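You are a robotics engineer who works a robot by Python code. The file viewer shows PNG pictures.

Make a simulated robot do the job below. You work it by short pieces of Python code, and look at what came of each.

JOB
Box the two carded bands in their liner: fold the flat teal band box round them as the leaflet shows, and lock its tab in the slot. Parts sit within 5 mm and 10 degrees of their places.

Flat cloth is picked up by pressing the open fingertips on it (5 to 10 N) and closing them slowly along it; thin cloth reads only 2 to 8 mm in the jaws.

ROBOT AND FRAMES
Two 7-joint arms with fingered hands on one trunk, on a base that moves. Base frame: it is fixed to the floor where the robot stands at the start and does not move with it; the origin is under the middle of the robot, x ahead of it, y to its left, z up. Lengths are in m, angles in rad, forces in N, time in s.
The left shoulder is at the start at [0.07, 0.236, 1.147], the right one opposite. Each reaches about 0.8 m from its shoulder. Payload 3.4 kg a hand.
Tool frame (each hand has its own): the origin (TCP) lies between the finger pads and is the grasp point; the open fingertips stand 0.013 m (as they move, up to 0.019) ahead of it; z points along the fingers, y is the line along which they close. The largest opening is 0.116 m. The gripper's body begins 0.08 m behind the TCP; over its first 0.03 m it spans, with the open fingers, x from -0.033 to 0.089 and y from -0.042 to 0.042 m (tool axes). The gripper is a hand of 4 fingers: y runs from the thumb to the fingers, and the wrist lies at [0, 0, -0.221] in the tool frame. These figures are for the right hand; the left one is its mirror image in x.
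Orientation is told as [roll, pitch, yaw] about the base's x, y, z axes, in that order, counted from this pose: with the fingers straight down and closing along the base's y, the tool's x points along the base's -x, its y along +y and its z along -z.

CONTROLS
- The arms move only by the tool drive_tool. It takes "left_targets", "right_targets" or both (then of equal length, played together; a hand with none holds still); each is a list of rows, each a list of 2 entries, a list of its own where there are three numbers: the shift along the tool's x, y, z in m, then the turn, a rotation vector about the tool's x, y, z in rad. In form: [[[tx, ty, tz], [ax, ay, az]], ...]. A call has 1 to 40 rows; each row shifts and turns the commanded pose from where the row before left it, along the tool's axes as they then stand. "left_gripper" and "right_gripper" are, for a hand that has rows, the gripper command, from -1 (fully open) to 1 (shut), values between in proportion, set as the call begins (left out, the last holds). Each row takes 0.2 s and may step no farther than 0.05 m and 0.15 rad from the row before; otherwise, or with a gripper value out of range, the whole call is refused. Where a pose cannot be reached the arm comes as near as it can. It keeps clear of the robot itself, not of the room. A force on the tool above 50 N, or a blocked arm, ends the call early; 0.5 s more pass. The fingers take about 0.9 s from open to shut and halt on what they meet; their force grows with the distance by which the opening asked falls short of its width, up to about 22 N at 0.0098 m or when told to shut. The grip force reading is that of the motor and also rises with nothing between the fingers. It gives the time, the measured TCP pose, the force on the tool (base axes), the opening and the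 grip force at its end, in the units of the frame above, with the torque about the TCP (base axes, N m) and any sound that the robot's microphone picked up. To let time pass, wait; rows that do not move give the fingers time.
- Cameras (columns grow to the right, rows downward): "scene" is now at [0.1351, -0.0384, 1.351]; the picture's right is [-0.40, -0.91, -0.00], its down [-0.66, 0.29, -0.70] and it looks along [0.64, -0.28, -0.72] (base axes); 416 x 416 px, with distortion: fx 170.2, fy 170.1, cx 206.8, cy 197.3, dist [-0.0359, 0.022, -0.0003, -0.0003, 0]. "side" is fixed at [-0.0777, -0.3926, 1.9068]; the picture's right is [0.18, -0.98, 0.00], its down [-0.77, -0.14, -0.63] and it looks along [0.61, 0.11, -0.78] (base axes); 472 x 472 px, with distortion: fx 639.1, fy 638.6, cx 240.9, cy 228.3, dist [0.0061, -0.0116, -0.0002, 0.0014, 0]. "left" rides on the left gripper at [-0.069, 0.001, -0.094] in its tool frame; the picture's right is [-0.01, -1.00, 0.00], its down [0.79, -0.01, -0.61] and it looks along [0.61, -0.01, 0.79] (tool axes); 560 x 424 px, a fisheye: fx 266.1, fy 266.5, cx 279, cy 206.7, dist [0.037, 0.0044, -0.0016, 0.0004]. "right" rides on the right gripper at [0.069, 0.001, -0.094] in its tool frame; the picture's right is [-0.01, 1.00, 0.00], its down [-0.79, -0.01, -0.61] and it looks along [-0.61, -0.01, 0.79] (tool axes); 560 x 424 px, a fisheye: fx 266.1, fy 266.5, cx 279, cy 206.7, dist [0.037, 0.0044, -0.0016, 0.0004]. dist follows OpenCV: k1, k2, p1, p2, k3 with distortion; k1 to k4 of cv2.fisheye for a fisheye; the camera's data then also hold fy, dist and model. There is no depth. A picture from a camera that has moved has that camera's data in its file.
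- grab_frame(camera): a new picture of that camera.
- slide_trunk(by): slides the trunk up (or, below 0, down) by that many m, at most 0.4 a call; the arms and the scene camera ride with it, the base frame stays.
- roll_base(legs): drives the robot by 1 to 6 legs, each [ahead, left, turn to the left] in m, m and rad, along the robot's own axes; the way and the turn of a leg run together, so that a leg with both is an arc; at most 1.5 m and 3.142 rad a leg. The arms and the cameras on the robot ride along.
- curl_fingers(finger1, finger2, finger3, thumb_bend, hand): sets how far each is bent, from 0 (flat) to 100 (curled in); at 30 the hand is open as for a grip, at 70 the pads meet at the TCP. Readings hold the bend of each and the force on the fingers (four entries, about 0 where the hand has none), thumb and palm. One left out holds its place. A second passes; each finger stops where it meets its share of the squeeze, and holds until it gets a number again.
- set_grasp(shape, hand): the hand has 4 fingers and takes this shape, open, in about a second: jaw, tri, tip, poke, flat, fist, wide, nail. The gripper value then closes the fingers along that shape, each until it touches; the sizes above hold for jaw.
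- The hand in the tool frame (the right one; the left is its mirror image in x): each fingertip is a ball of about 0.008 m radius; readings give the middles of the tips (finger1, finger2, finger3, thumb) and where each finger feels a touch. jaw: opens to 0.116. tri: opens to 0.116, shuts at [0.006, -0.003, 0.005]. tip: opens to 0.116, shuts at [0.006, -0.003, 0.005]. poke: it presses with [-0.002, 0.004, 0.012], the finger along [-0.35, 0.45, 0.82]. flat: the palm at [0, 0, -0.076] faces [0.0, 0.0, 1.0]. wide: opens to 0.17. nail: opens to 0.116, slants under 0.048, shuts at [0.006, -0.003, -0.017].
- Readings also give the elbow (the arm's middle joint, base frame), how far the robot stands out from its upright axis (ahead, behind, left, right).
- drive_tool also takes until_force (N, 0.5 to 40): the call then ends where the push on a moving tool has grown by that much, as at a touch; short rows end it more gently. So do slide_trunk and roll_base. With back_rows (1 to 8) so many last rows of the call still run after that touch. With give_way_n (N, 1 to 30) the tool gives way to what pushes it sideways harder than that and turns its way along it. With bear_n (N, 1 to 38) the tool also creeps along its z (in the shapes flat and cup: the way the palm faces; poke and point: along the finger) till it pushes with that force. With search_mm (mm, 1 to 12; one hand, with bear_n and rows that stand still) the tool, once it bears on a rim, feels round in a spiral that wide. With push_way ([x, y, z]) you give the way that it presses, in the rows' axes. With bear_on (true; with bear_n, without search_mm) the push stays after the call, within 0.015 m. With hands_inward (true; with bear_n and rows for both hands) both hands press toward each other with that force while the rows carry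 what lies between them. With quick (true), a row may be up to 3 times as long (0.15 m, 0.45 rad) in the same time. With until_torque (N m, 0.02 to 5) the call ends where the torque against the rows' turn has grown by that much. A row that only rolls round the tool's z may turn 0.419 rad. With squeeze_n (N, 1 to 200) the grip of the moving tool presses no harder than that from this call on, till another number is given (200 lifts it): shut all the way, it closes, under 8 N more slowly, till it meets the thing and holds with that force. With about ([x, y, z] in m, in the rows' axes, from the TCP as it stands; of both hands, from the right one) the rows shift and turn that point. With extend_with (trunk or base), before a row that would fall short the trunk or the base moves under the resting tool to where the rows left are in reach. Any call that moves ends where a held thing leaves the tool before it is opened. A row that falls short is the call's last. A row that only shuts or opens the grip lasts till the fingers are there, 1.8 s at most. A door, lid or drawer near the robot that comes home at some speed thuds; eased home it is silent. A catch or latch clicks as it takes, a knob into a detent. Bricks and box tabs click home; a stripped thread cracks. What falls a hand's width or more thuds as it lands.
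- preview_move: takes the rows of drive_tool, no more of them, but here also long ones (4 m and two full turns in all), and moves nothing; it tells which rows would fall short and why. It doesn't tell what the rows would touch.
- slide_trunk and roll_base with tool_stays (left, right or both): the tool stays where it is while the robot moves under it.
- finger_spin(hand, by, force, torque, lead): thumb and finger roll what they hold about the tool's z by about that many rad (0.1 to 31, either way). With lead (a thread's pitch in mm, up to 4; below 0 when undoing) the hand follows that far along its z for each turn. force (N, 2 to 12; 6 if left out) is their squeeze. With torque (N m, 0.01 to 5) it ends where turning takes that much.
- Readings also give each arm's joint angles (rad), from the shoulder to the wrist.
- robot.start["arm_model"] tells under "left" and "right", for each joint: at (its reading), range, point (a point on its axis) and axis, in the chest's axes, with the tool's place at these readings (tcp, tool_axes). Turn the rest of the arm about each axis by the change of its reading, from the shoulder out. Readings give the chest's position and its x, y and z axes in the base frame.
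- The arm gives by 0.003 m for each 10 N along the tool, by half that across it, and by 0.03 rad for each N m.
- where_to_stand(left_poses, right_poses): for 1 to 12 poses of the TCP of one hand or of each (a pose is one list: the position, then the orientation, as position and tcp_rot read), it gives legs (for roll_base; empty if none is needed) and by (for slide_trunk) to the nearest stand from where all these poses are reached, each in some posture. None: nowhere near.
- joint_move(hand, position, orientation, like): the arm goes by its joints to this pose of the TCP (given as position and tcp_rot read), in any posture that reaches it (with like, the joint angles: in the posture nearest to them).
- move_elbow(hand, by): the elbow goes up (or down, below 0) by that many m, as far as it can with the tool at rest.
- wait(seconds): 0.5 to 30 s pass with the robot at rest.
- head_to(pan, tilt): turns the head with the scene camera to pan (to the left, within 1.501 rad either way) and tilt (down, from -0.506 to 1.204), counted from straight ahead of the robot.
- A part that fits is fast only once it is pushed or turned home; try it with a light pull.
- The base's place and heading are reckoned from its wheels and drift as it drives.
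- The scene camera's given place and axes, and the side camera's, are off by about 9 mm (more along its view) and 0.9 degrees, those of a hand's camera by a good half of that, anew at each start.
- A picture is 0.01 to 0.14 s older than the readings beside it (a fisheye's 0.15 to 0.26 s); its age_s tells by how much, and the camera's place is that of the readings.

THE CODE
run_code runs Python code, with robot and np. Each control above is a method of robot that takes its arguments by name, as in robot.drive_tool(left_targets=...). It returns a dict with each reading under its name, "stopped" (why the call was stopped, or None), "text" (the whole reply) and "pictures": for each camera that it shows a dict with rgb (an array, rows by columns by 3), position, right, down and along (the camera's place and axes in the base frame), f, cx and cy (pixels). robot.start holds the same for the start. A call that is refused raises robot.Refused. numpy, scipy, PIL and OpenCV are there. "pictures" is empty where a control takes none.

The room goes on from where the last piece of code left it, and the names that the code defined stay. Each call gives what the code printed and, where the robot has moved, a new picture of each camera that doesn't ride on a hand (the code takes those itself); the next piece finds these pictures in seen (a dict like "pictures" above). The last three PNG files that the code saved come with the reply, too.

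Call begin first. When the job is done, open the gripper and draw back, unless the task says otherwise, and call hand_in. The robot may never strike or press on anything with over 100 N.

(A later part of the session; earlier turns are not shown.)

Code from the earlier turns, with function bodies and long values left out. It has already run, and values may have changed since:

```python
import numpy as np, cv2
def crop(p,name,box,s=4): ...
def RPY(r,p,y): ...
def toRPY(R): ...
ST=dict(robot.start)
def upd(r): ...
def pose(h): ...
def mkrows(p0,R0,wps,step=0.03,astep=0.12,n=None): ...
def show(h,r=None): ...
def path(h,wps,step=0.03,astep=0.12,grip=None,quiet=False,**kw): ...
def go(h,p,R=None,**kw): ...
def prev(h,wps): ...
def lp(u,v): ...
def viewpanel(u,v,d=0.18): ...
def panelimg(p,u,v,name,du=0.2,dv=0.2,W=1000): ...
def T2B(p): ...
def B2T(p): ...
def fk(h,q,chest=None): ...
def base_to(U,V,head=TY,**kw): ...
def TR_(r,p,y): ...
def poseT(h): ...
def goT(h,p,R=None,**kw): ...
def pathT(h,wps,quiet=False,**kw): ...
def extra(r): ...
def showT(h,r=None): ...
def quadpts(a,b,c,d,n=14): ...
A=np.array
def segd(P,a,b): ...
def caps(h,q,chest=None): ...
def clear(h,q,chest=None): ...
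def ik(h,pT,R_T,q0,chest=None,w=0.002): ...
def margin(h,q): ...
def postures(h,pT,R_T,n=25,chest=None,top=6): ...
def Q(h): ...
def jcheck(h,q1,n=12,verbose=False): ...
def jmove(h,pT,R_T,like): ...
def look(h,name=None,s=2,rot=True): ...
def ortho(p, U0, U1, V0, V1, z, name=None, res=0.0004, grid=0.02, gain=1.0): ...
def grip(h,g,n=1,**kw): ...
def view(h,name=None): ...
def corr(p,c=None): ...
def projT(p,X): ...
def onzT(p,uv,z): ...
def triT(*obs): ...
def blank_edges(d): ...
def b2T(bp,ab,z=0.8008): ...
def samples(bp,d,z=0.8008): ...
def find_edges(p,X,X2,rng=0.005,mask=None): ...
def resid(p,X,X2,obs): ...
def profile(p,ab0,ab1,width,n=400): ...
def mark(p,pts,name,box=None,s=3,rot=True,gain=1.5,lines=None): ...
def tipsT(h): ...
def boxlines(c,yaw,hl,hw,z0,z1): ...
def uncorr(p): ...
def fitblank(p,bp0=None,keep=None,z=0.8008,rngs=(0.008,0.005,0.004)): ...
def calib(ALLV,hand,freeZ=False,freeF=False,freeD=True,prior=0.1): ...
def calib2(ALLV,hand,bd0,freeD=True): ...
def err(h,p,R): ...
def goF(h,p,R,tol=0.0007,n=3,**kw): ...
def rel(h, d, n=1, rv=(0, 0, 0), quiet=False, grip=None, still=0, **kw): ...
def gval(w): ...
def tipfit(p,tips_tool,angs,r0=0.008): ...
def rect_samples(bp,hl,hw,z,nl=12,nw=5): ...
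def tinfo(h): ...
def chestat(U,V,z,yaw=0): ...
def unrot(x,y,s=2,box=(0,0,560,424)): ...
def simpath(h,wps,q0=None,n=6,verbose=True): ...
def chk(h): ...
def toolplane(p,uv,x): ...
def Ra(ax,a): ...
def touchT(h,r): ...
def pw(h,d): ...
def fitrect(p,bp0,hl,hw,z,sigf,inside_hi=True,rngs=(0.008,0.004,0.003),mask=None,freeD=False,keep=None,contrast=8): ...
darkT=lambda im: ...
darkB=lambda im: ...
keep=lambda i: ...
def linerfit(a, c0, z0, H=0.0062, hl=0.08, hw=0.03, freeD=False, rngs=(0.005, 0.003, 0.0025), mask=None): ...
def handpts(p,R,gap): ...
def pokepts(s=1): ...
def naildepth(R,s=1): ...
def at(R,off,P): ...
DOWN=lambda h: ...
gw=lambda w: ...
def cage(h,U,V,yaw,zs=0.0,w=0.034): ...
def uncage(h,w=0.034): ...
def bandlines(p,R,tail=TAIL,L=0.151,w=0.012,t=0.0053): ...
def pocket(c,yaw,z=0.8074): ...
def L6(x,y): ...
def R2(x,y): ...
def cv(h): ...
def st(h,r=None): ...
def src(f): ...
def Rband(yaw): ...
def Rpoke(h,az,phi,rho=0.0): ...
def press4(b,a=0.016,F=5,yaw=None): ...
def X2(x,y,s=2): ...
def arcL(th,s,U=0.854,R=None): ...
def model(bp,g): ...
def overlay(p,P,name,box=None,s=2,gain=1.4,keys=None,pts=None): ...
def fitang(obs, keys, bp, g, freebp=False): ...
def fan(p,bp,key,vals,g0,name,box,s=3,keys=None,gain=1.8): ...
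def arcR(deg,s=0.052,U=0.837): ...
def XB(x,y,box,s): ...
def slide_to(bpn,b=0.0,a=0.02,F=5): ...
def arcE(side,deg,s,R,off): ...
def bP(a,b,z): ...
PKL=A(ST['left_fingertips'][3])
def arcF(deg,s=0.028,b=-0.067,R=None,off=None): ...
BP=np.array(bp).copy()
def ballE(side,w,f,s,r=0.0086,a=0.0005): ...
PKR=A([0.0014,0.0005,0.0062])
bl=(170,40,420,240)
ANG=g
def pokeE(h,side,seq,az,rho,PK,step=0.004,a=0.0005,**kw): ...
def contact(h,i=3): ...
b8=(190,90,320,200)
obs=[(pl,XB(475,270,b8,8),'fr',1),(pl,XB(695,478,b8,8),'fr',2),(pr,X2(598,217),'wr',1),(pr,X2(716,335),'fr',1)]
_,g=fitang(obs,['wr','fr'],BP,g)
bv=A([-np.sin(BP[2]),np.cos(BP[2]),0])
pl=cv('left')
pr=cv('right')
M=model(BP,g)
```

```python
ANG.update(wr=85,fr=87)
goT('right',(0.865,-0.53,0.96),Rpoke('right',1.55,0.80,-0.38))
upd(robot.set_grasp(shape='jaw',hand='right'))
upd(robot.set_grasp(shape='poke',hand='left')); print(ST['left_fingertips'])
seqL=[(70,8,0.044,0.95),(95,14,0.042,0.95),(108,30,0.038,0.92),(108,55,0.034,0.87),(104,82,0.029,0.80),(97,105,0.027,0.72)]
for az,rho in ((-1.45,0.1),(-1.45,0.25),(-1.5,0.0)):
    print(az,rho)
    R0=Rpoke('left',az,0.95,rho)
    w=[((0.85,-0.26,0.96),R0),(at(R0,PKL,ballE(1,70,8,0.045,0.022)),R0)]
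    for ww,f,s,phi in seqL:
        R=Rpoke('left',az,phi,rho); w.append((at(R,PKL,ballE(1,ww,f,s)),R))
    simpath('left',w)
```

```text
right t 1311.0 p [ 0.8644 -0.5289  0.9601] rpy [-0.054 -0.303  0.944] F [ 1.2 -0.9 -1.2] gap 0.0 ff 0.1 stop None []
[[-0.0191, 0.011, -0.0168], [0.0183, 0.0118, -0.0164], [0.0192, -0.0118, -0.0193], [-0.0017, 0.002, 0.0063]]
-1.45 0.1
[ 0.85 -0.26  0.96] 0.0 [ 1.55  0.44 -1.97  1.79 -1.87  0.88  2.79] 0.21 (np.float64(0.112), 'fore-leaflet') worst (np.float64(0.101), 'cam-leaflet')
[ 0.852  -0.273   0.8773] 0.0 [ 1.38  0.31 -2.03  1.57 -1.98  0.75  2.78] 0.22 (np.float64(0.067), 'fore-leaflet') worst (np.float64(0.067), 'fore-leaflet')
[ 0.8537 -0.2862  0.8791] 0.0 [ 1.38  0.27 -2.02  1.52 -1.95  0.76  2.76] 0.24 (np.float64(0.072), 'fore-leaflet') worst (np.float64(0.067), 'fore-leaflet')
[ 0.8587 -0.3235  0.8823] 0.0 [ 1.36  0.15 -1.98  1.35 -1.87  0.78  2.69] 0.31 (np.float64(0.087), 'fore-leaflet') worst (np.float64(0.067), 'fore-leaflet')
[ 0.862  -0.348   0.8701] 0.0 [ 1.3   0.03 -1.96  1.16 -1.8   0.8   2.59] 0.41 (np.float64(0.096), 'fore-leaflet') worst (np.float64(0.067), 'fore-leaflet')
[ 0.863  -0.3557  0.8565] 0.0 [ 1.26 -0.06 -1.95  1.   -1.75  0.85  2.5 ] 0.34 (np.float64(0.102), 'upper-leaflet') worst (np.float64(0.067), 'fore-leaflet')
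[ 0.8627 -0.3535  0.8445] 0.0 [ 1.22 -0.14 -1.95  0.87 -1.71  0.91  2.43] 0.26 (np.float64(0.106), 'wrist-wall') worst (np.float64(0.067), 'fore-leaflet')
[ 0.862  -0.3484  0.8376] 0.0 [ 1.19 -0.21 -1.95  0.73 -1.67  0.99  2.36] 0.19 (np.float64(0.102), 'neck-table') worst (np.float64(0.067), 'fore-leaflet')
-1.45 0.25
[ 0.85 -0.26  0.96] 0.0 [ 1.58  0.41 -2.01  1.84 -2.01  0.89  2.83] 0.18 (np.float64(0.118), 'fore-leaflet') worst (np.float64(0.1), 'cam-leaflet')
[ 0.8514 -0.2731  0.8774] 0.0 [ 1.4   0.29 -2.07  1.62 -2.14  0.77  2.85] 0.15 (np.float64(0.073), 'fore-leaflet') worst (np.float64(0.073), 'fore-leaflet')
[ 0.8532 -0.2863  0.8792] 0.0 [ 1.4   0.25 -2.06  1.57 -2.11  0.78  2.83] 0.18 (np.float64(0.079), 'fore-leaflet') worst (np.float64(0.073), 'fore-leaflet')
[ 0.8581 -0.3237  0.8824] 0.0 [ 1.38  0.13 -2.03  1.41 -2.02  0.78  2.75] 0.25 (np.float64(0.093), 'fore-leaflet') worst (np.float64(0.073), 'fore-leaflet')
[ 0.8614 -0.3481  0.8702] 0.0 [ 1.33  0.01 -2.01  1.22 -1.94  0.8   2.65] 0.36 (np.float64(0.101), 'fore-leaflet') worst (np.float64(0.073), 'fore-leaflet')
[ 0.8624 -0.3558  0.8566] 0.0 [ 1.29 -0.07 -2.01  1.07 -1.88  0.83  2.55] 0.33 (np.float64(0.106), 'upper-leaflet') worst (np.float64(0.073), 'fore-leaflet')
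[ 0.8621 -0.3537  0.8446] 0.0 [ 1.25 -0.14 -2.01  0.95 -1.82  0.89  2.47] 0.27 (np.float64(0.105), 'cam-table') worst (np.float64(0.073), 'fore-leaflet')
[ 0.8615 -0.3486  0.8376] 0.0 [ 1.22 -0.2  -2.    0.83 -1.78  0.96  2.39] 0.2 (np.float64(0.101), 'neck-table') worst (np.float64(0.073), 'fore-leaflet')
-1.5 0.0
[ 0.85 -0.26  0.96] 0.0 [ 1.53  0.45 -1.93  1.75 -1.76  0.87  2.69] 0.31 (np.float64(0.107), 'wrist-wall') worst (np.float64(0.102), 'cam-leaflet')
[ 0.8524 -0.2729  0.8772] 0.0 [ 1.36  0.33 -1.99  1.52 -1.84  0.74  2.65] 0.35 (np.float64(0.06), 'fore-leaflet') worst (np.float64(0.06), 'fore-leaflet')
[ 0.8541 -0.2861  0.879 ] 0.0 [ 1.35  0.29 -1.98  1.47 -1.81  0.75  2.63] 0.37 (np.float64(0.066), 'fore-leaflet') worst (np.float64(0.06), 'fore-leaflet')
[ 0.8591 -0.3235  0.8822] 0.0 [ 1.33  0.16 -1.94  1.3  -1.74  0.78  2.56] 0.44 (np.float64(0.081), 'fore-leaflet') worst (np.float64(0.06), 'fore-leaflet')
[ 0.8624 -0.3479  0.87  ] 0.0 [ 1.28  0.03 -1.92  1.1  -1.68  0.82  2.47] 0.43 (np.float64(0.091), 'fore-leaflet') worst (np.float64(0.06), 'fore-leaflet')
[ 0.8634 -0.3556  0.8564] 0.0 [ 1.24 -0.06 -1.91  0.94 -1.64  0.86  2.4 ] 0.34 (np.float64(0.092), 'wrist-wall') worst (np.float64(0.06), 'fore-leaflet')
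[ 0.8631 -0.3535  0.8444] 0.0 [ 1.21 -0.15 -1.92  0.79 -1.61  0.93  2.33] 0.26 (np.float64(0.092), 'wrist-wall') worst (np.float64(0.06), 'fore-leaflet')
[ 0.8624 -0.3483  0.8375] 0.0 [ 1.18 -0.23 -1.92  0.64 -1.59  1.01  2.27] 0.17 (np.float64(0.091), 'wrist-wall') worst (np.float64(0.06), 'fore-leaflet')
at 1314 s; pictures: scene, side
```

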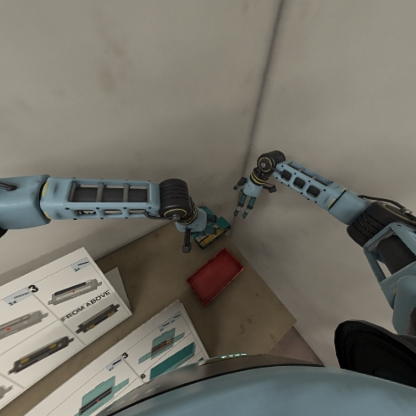

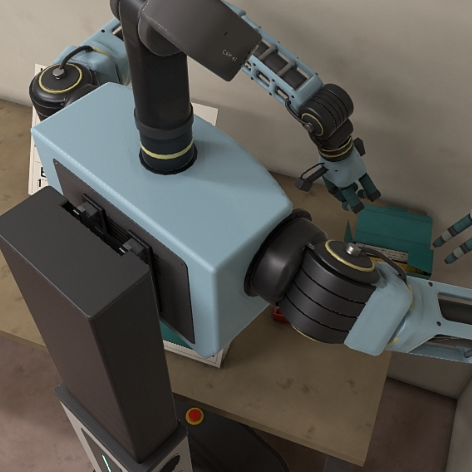

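```python
R0=Rpoke('left',-1.45,0.95,0.2)
goT('left',(0.85,-0.265,0.96),R0)
PKL=A(ST['left_fingertips'][3]); print(PKL)
goT('left',at(R0,PKL,ballE(1,70,8,0.044,0.024)),R0,step=0.02)
chk('left')
pr=cv('right'); M=model(BP,ANG); overlay(pr,M,'/tmp/r0.png',box=(190,90,430,300),s=4,gain=1.8,pts=tipsT('left'))
pokeE('left',1,[(70,8,0.044,0.95),(82,10,0.043,0.95),(95,14,0.042,0.95),(103,22,0.040,0.94),(108,30,0.038,0.92)],-1.45,0.2,PKL,step=0.004)
st('left'); contact('left')
g=dict(ANG); g.update(wl=108,fl=30); M=model(BP,g)
pr=cv('right'); overlay(pr,M,'/tmp/r.png',box=(190,90,430,300),s=4,gain=1.8,pts=tipsT('left'))
pl=cv('left'); overlay(pl,M,'/tmp/l.png',s=2,gain=1.6)
```

```text
left t 1314.8 p [ 0.8519 -0.2662  0.9614] rpy [0.163 0.333 2.485] F [0.  0.3 0.2] gap 0.0002 ff 0.1 stop None []
[-0.0014 -0.0008  0.0056]
left t 1316.7 p [ 0.8482 -0.2689  0.875 ] rpy [0.163 0.334 2.486] F [ 0.5  0.3 -0.9] gap 0.0002 ff 0.1 stop None []
   q [ 1.31  0.35 -1.97  1.63 -2.17  0.83  2.81] (np.float64(0.062), 'fore-leaflet')
left t 1322.6 p [ 0.8575 -0.3497  0.871 ] rpy [0.152 0.311 2.478] F [0.3 0.6 0. ] gap 0.0002 ff 0.0 stop None ['left_touch: [-, -, -, [-0.0019, -0.0018, 0.0159]]']
left p [ 0.8576 -0.3498  0.871 ] meanF [0.01 0.5  0.48] gap 0.0002 ff 0.0 fingerF [0.1, 0.0, 0.0, 0.0, 0.7, 0.0] touch [None, None, None, [-0.0032, -0.002, 0.0163]]
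ball abz [-0.0029  0.0459  0.8653] normal abz [ 0.08  0.02 -1.  ] touch [-0.002   0.0461  0.8544]
at 1324 s; pictures: scene, side, r0.png, r.png, l.png
```

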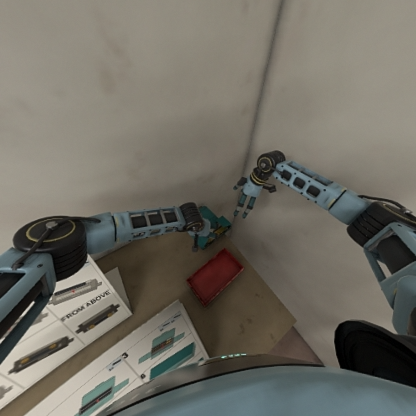

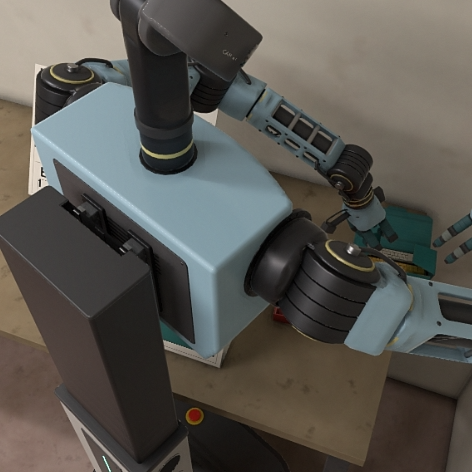

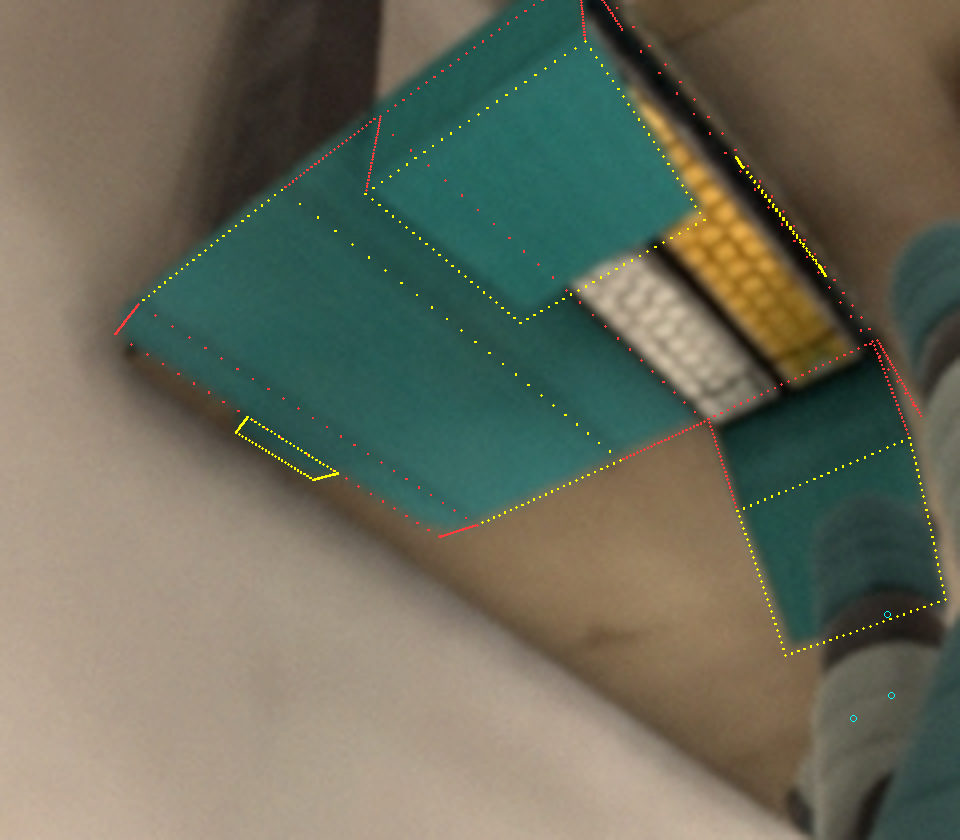

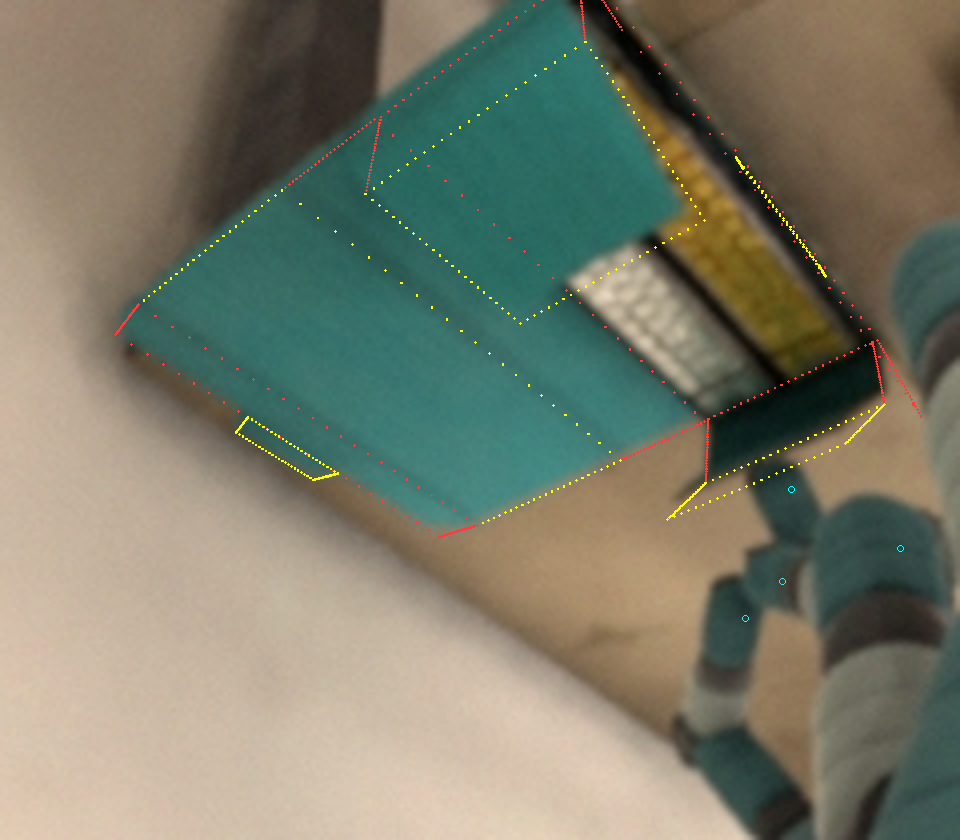

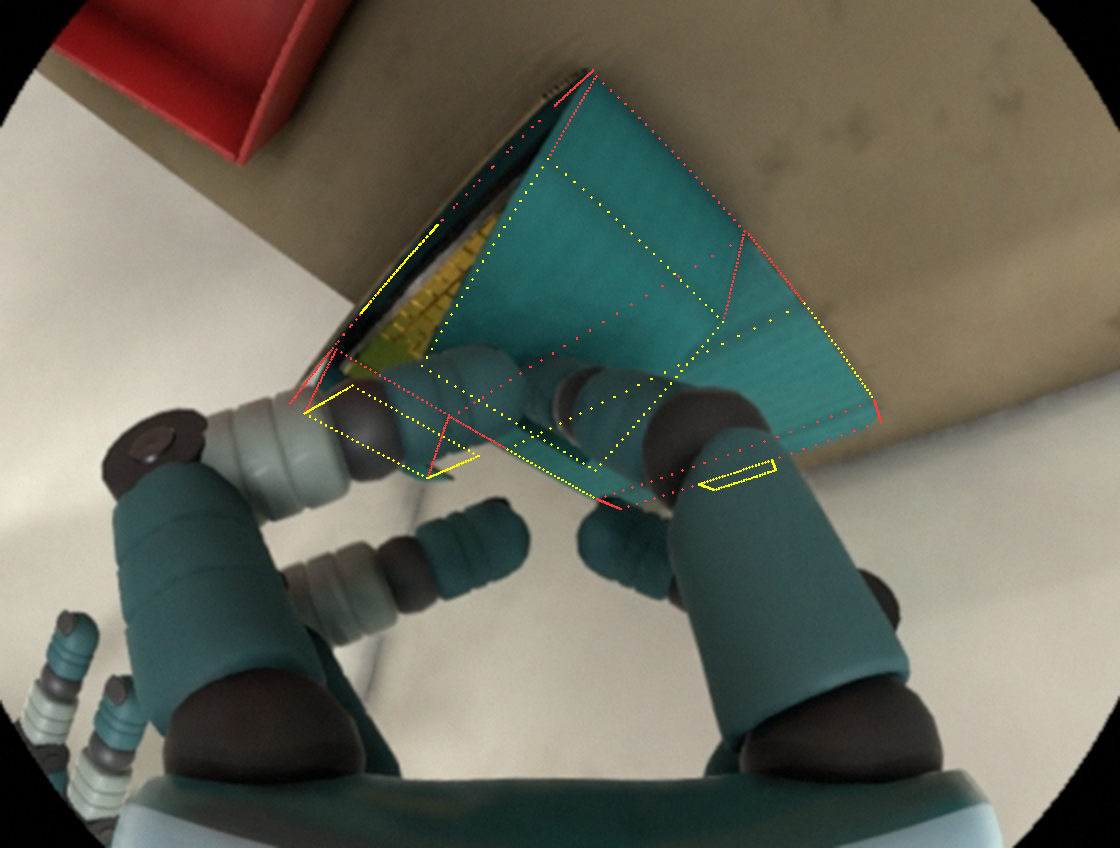

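```python
pokeE('left',1,[(109,42,0.036,0.90),(108,55,0.034,0.87),(107,68,0.031,0.84),(104,82,0.029,0.80),(101,92,0.028,0.77)],-1.45,0.2,PKL,step=0.003,a=0.002)
st('left'); contact('left')
g=dict(ANG); g.update(wl=101,fl=92,wr=81,fr=82); M=model(BP,g)
b4=(190,70,430,280)
pr=cv('right'); overlay(pr,M,'/tmp/r.png',box=b4,s=4,gain=1.8,pts=tipsT('left'))
pl=cv('left'); overlay(pl,M,'/tmp/l.png',s=2,gain=1.6)
```

```text
left t 1327.5 p [ 0.866  -0.3538  0.8398] rpy [0.034 0.203 2.45 ] F [ 0.6 -0.8 -0.2] gap 0.0002 ff 0.1 stop None ['left_touch: [-, -, -, [-0.0023, -0.0021, 0.0164]]']
left p [ 0.8657 -0.3538  0.8399] meanF [ 0.12 -0.26  0.93] gap 0.0002 ff 0.0 fingerF [0.0, 0.0, 0.0, 0.0, 0.5, 0.0] touch [None, None, None, [-0.0017, -0.0023, 0.0169]]
ball abz [0.0043 0.0402 0.8327] normal abz [ 0.26  0.24 -0.94] touch [0.007  0.0427 0.8229]
at 1329 s; pictures: scene, side, r.png, l.png
```

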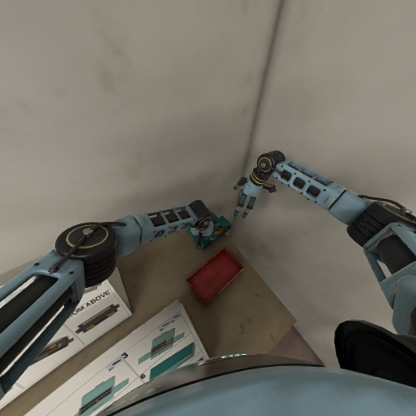

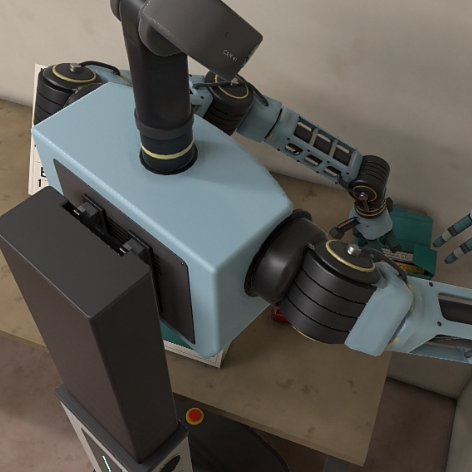

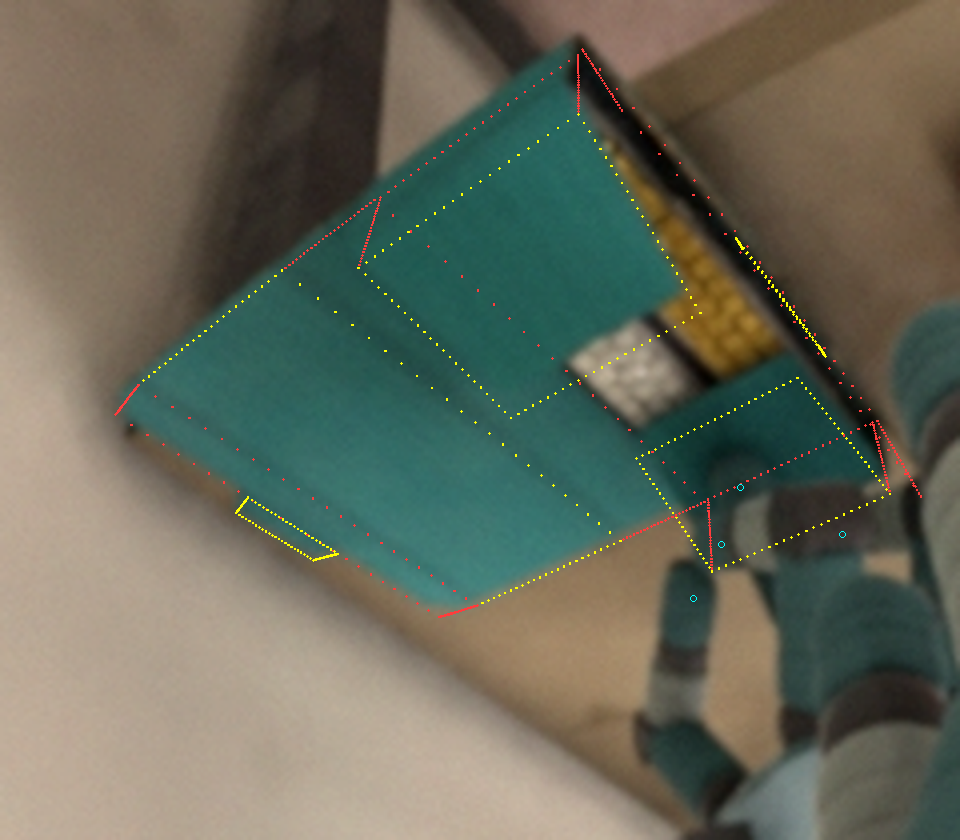

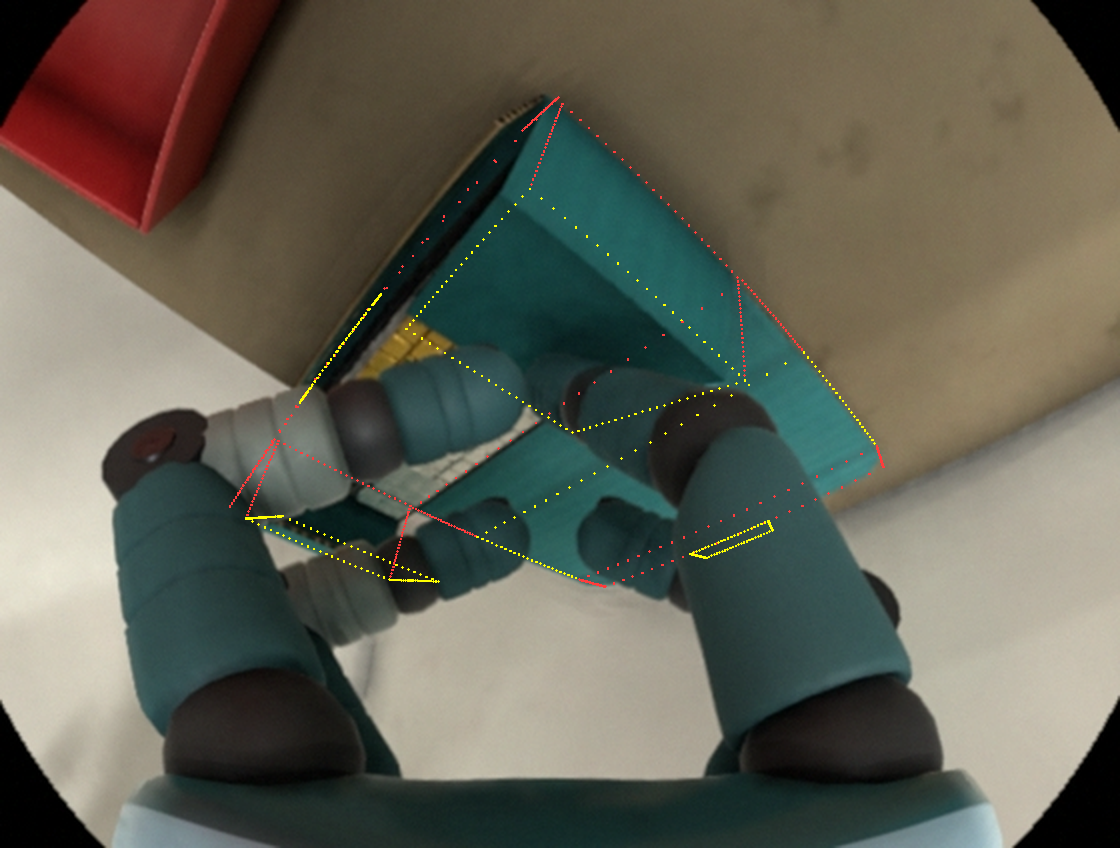

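```python
obs=[(pl,X2(502,195),'wl',1),(pl,X2(728,383),'wl',2),(pl,X2(413,313),'fl',1),(pr,XB(787,353,b4,4),'fl',1),(pr,XB(637,432,b4,4),'fl',2),
     (pr,XB(563,82,b4,4),'wr',1),(pr,XB(683,290,b4,4),'fr',1)]
_,g=fitang(obs,['wl','fl','wr','fr'],BP,g)
rel('left',0.007*bv+A([0,0,0.000]),4); st('left'); contact('left')
pr=cv('right'); pl=cv('left'); g.update(wl=101,fl=100); M=model(BP,g)
overlay(pr,M,'/tmp/r.png',box=b4,s=4,gain=1.8); overlay(pl,M,'/tmp/l.png',box=(120,30,460,300),s=3,gain=1.6)
```

```text
{'wl': 108.9, 'fl': 92.7, 'wr': 68.8, 'fr': 93.5} [ 0.8669 -0.3968  0.1326] res px [ 5.3  4.3 -0.3  1.9 -1.5 -0.8  0.2 -0.4 -1.9  0.2 -1.6  1.3 -0.1 -0. ]
left t 1330.6 p [ 0.8622 -0.346   0.8395] rpy [0.034 0.203 2.45 ] F [-0.2 -0.4  0.2] gap 0.0002 ff 0.0 stop None ['left_touch: [-, -, -, [-0.0018, -0.001, 0.0164]]']
left p [ 0.8622 -0.346   0.8395] meanF [-0.51 -0.42  0.53] gap 0.0002 ff 0.1 fingerF [0.0, 0.0, 0.0, 0.0, 0.6, 0.0] touch [None, None, None, [-0.0014, -0.0006, 0.0169]]
ball abz [0.0012 0.0499 0.8336] normal abz [ 0.19 -0.03 -0.98] touch [0.0034 0.0495 0.8227]
at 1332 s; pictures: scene, side, r.png, l.png
```

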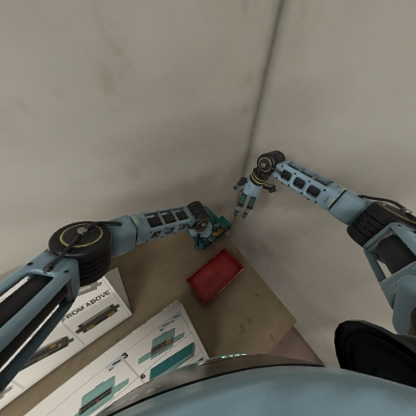

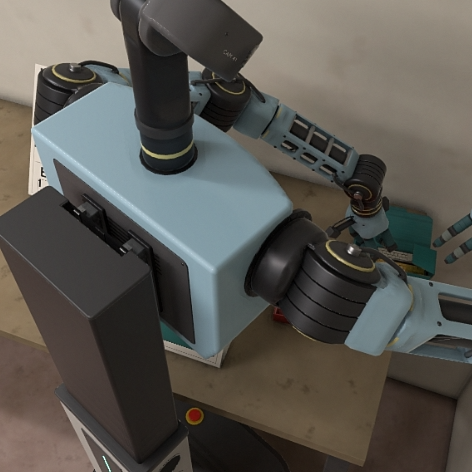

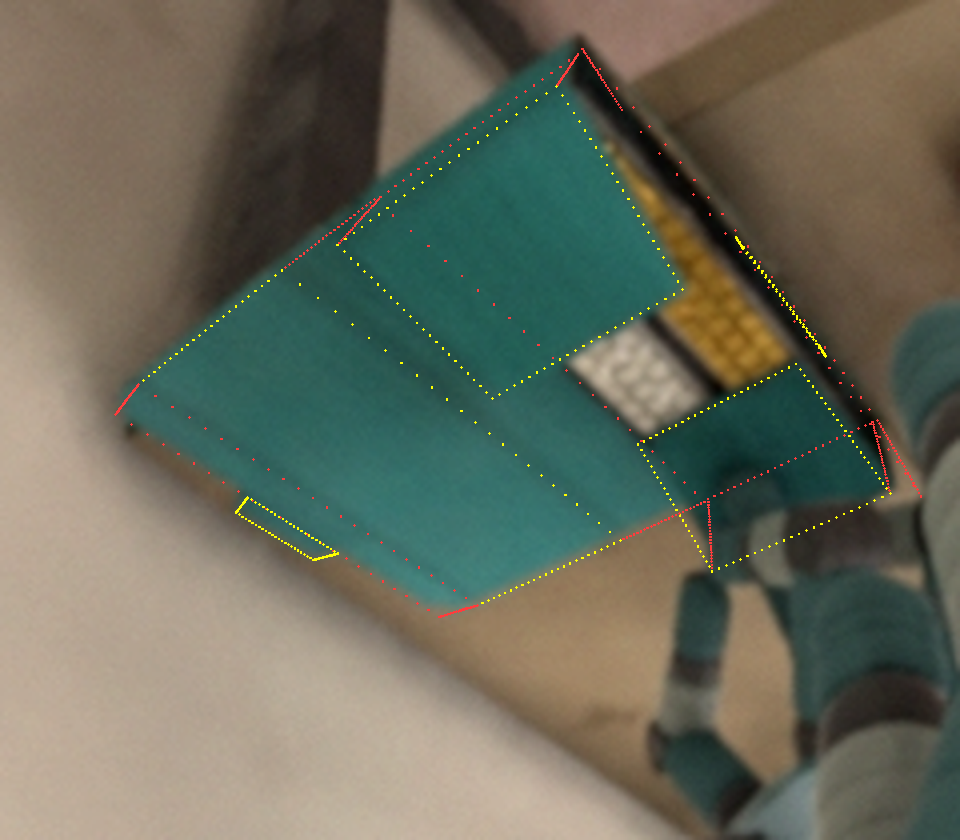

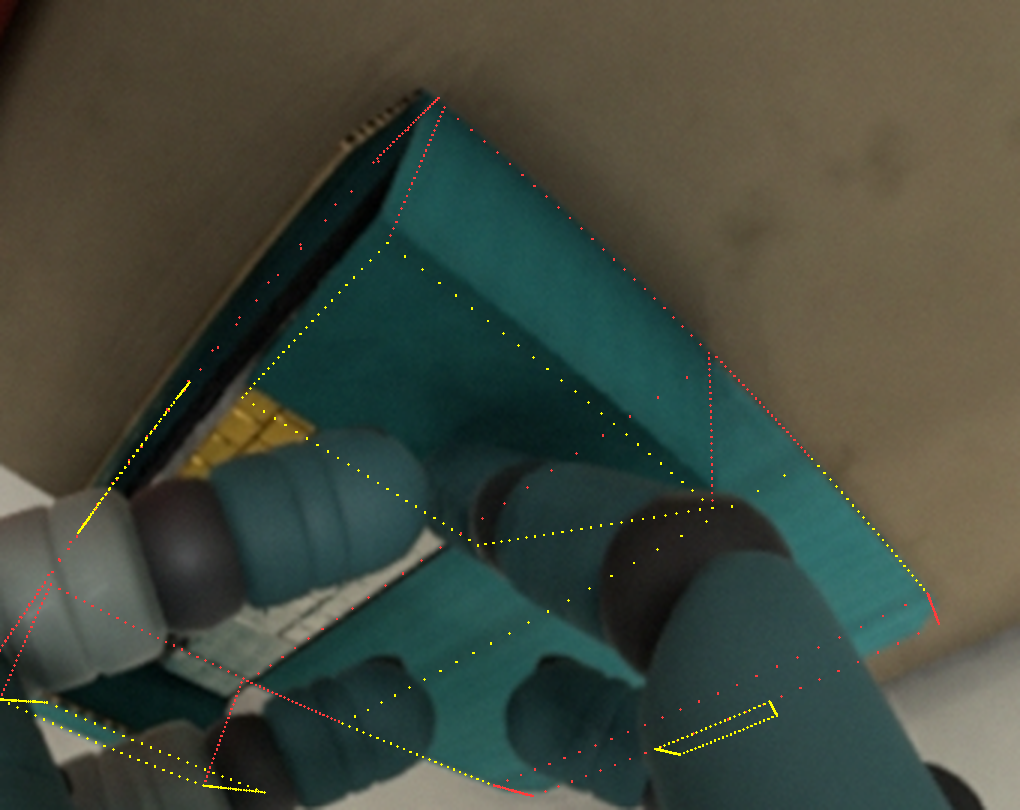

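```python
rel('left',0.002*bv+A([0,0,-0.002]),3); st('left'); contact('left')
pr=cv('right'); g.update(wl=97,fl=108); M=model(BP,g); overlay(pr,M,'/tmp/r0.png',box=b4,s=4,gain=1.8)
upd(robot.wait(seconds=30)); st('left')
rel('left',A([0,0,0.012]),4)
rel('left',A([0,0,0.04])+0.01*bv,4)
rel('left',A([0,0,0.04])+0.04*bv,2)
upd(robot.set_grasp(shape='jaw',hand='left'))
robot.wait(seconds=1)
pr=cv('right'); pl=cv('left'); g.update(wl=85,fl=87,wr=74,fr=80); M=model(BP,g)
overlay(pr,M,'/tmp/r.png',box=b4,s=4,gain=1.8); overlay(pl,M,'/tmp/l.png',box=(140,30,440,300),s=4,gain=1.8)
```

```text
left t 1333.2 p [ 0.8641 -0.3431  0.8403] rpy [0.034 0.205 2.45 ] F [-0.  -1.4  4.5] gap 0.0002 ff 0.1 stop None ['left_touch: [-, -, -, [-0.0025, 0.0003, 0.0165]]']
left p [ 0.8639 -0.3431  0.8403] meanF [ 0.61 -1.29  3.9 ] gap 0.0002 ff 0.1 fingerF [0.1, 0.0, 0.0, 0.0, 4.3, 0.1] touch [None, None, None, [-0.0022, -0.0008, 0.0146]]
ball abz [0.0031 0.0527 0.8349] normal abz [ 0.18  0.05 -0.98] touch [0.0048 0.0532 0.8255]
left p [ 0.8647 -0.3421  0.8401] meanF [ 0.08 -0.09  5.11] gap 0.0002 ff 0.1 fingerF [0.0, 0.0, 0.1, 0.1, 4.6, 0.0] touch [None, None, None, [-0.0019, -0.0013, 0.0163]]
left t 1366.0 p [ 0.8639 -0.3432  0.8498] rpy [0.034 0.203 2.45 ] F [-0.6  0.8  0.3] gap 0.0002 ff 0.1 stop None []
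left t 1367.3 p [ 0.8638 -0.3327  0.8906] rpy [0.034 0.203 2.45 ] F [ 0.1 -0.6 -0.4] gap 0.0002 ff 0.2 stop None []
left t 1368.3 p [ 0.8595 -0.2936  0.9268] rpy [0.034 0.205 2.45 ] F [-1.   0.4  0. ] gap 0.0002 ff 0.0 stop None []
at 1371 s; pictures: scene, side, r0.png, r.png, l.png
```

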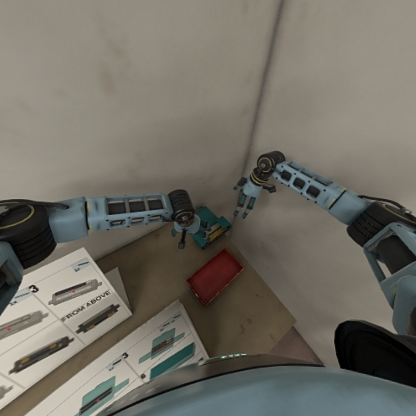

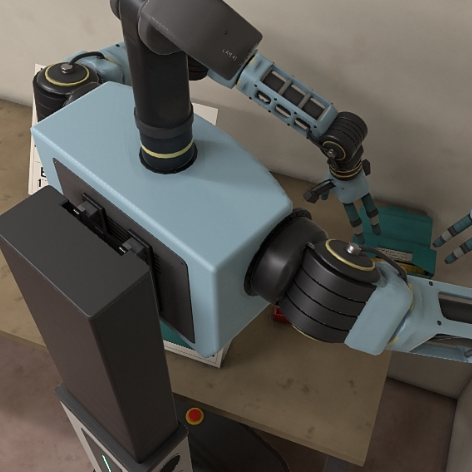

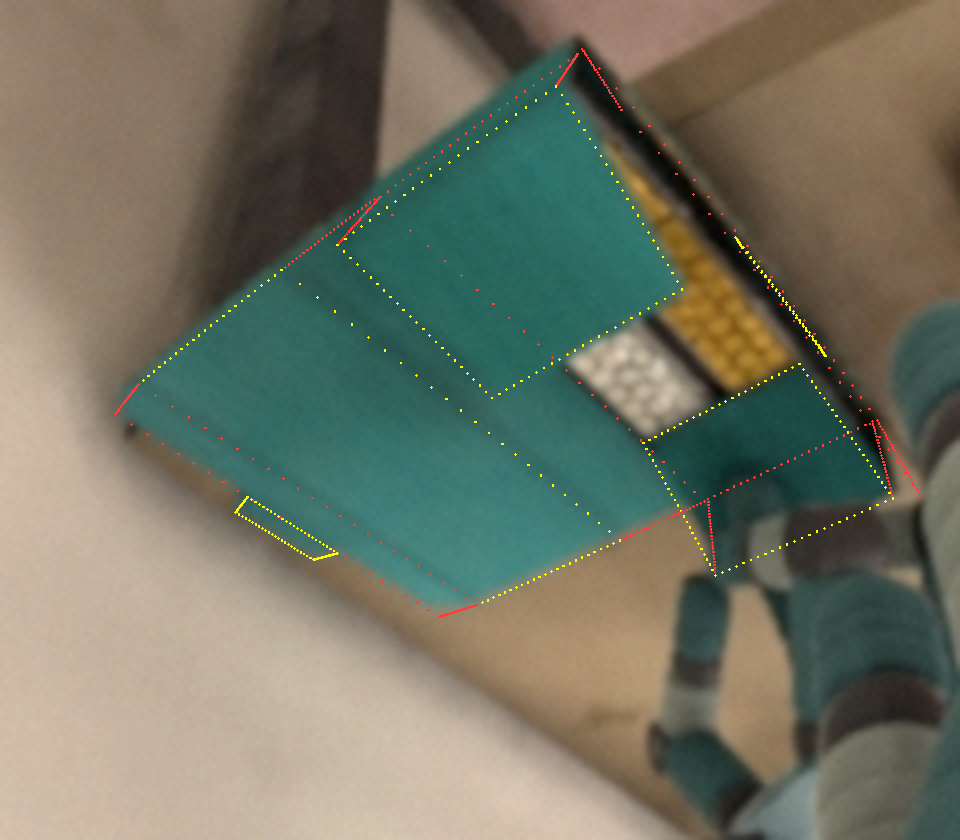

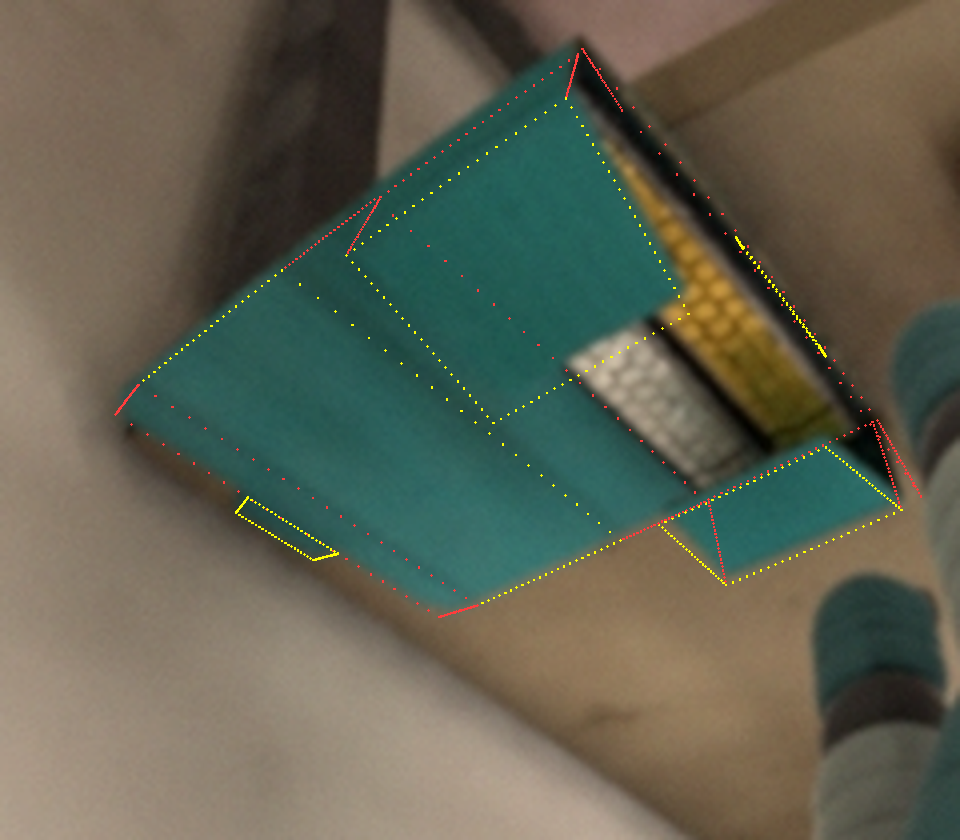

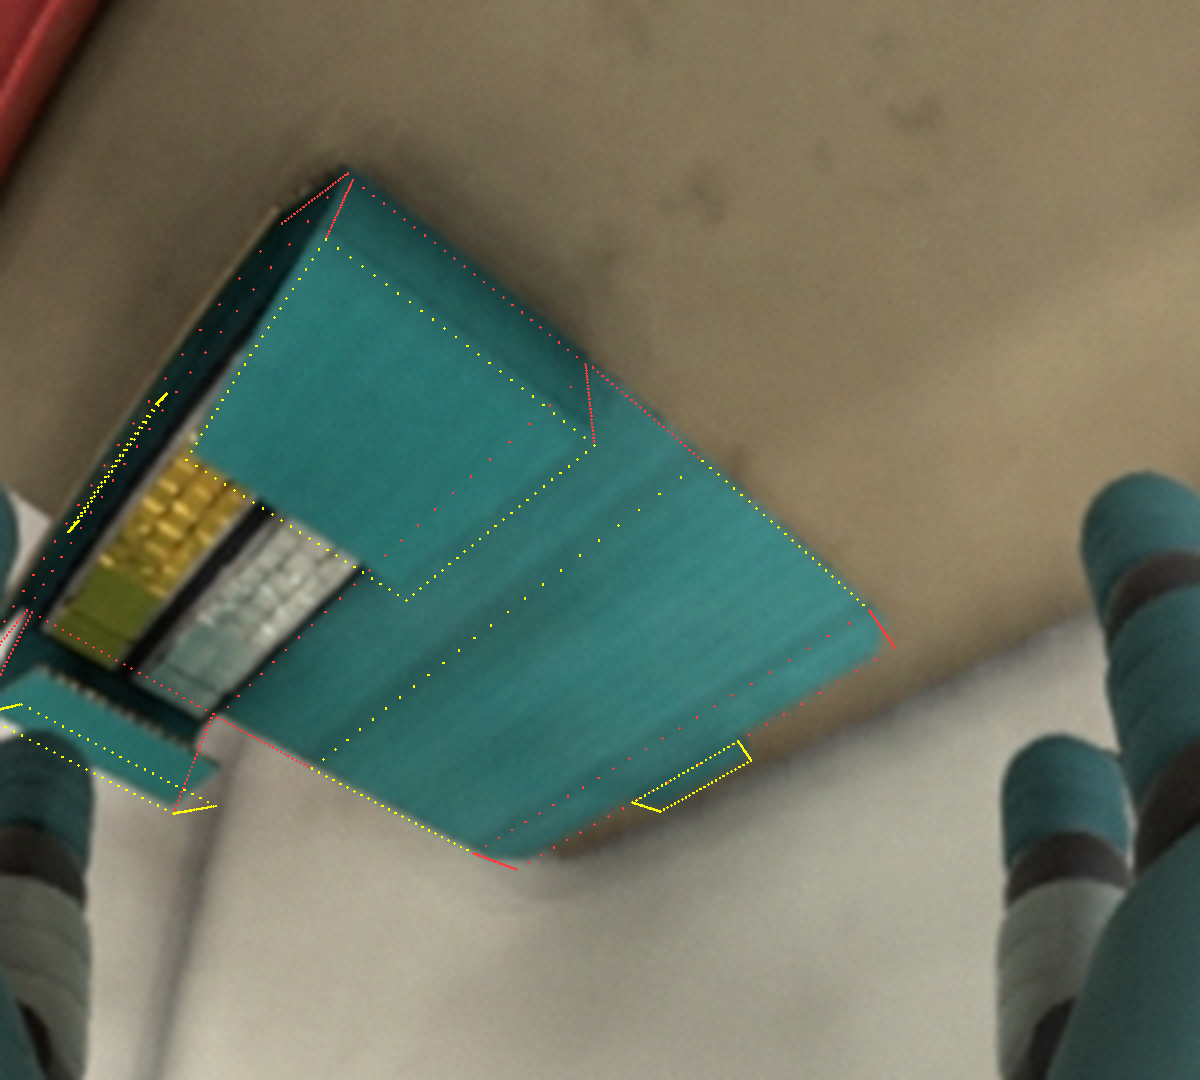

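```python
bL4=(140,30,440,300)
obs=[(pl,XB(195,452,bL4,4),'fl',1),(pl,XB(400,590,bL4,4),'fl',2),(pl,XB(592,440,bL4,4),'wl',2),(pl,XB(47,665,bL4,4),'fr',1),(pl,XB(220,768,bL4,4),'fr',2),(pl,XB(172,803,bL4,4),'wr',2),
     (pl,XB(348,166,bL4,4),'front',3),(pl,XB(272,208,bL4,4),'front',2),(pl,XB(587,360,bL4,4),'wl',3),(pl,XB(215,713,bL4,4),'wr',3),
     (pr,XB(683,290,b4,4),'fr',1),(pr,XB(822,438,b4,4),'fl',1),(pr,XB(893,500,b4,4),'wl',1),(pr,XB(725,577,b4,4),'wl',2),(pr,XB(580,37,b4,4),'front',0)]
bpn,g=fitang(obs,['wl','fl','wr','fr','front'],BP,g,freebp=True)
upd(robot.wait(seconds=30))
pr=cv('right'); pl=cv('left'); M=model(bpn,g)
overlay(pr,M,'/tmp/r.png',box=b4,s=4,gain=1.8); overlay(pl,M,'/tmp/l.png',box=bL4,s=4,gain=1.8)
```

```text
{'wl': 86.8, 'fl': 89.1, 'wr': 70.4, 'fr': 95.3, 'front': 75.6} [ 0.8666 -0.3963  0.134 ] res px [-1.8 -0.1  1.2  0.2 -0.3  1.6 -2.1  0.2  2.1  0.  -0.2  2.6 -0.1  1.1 -0.5  0.5 -0.2  0.4 -0.3 -0.   1.  -0.7  0.2 -0.7  2.3  2.2  0.4  1.8  1.
  3.2]
at 1402 s; pictures: scene, side, r.png, l.png
```

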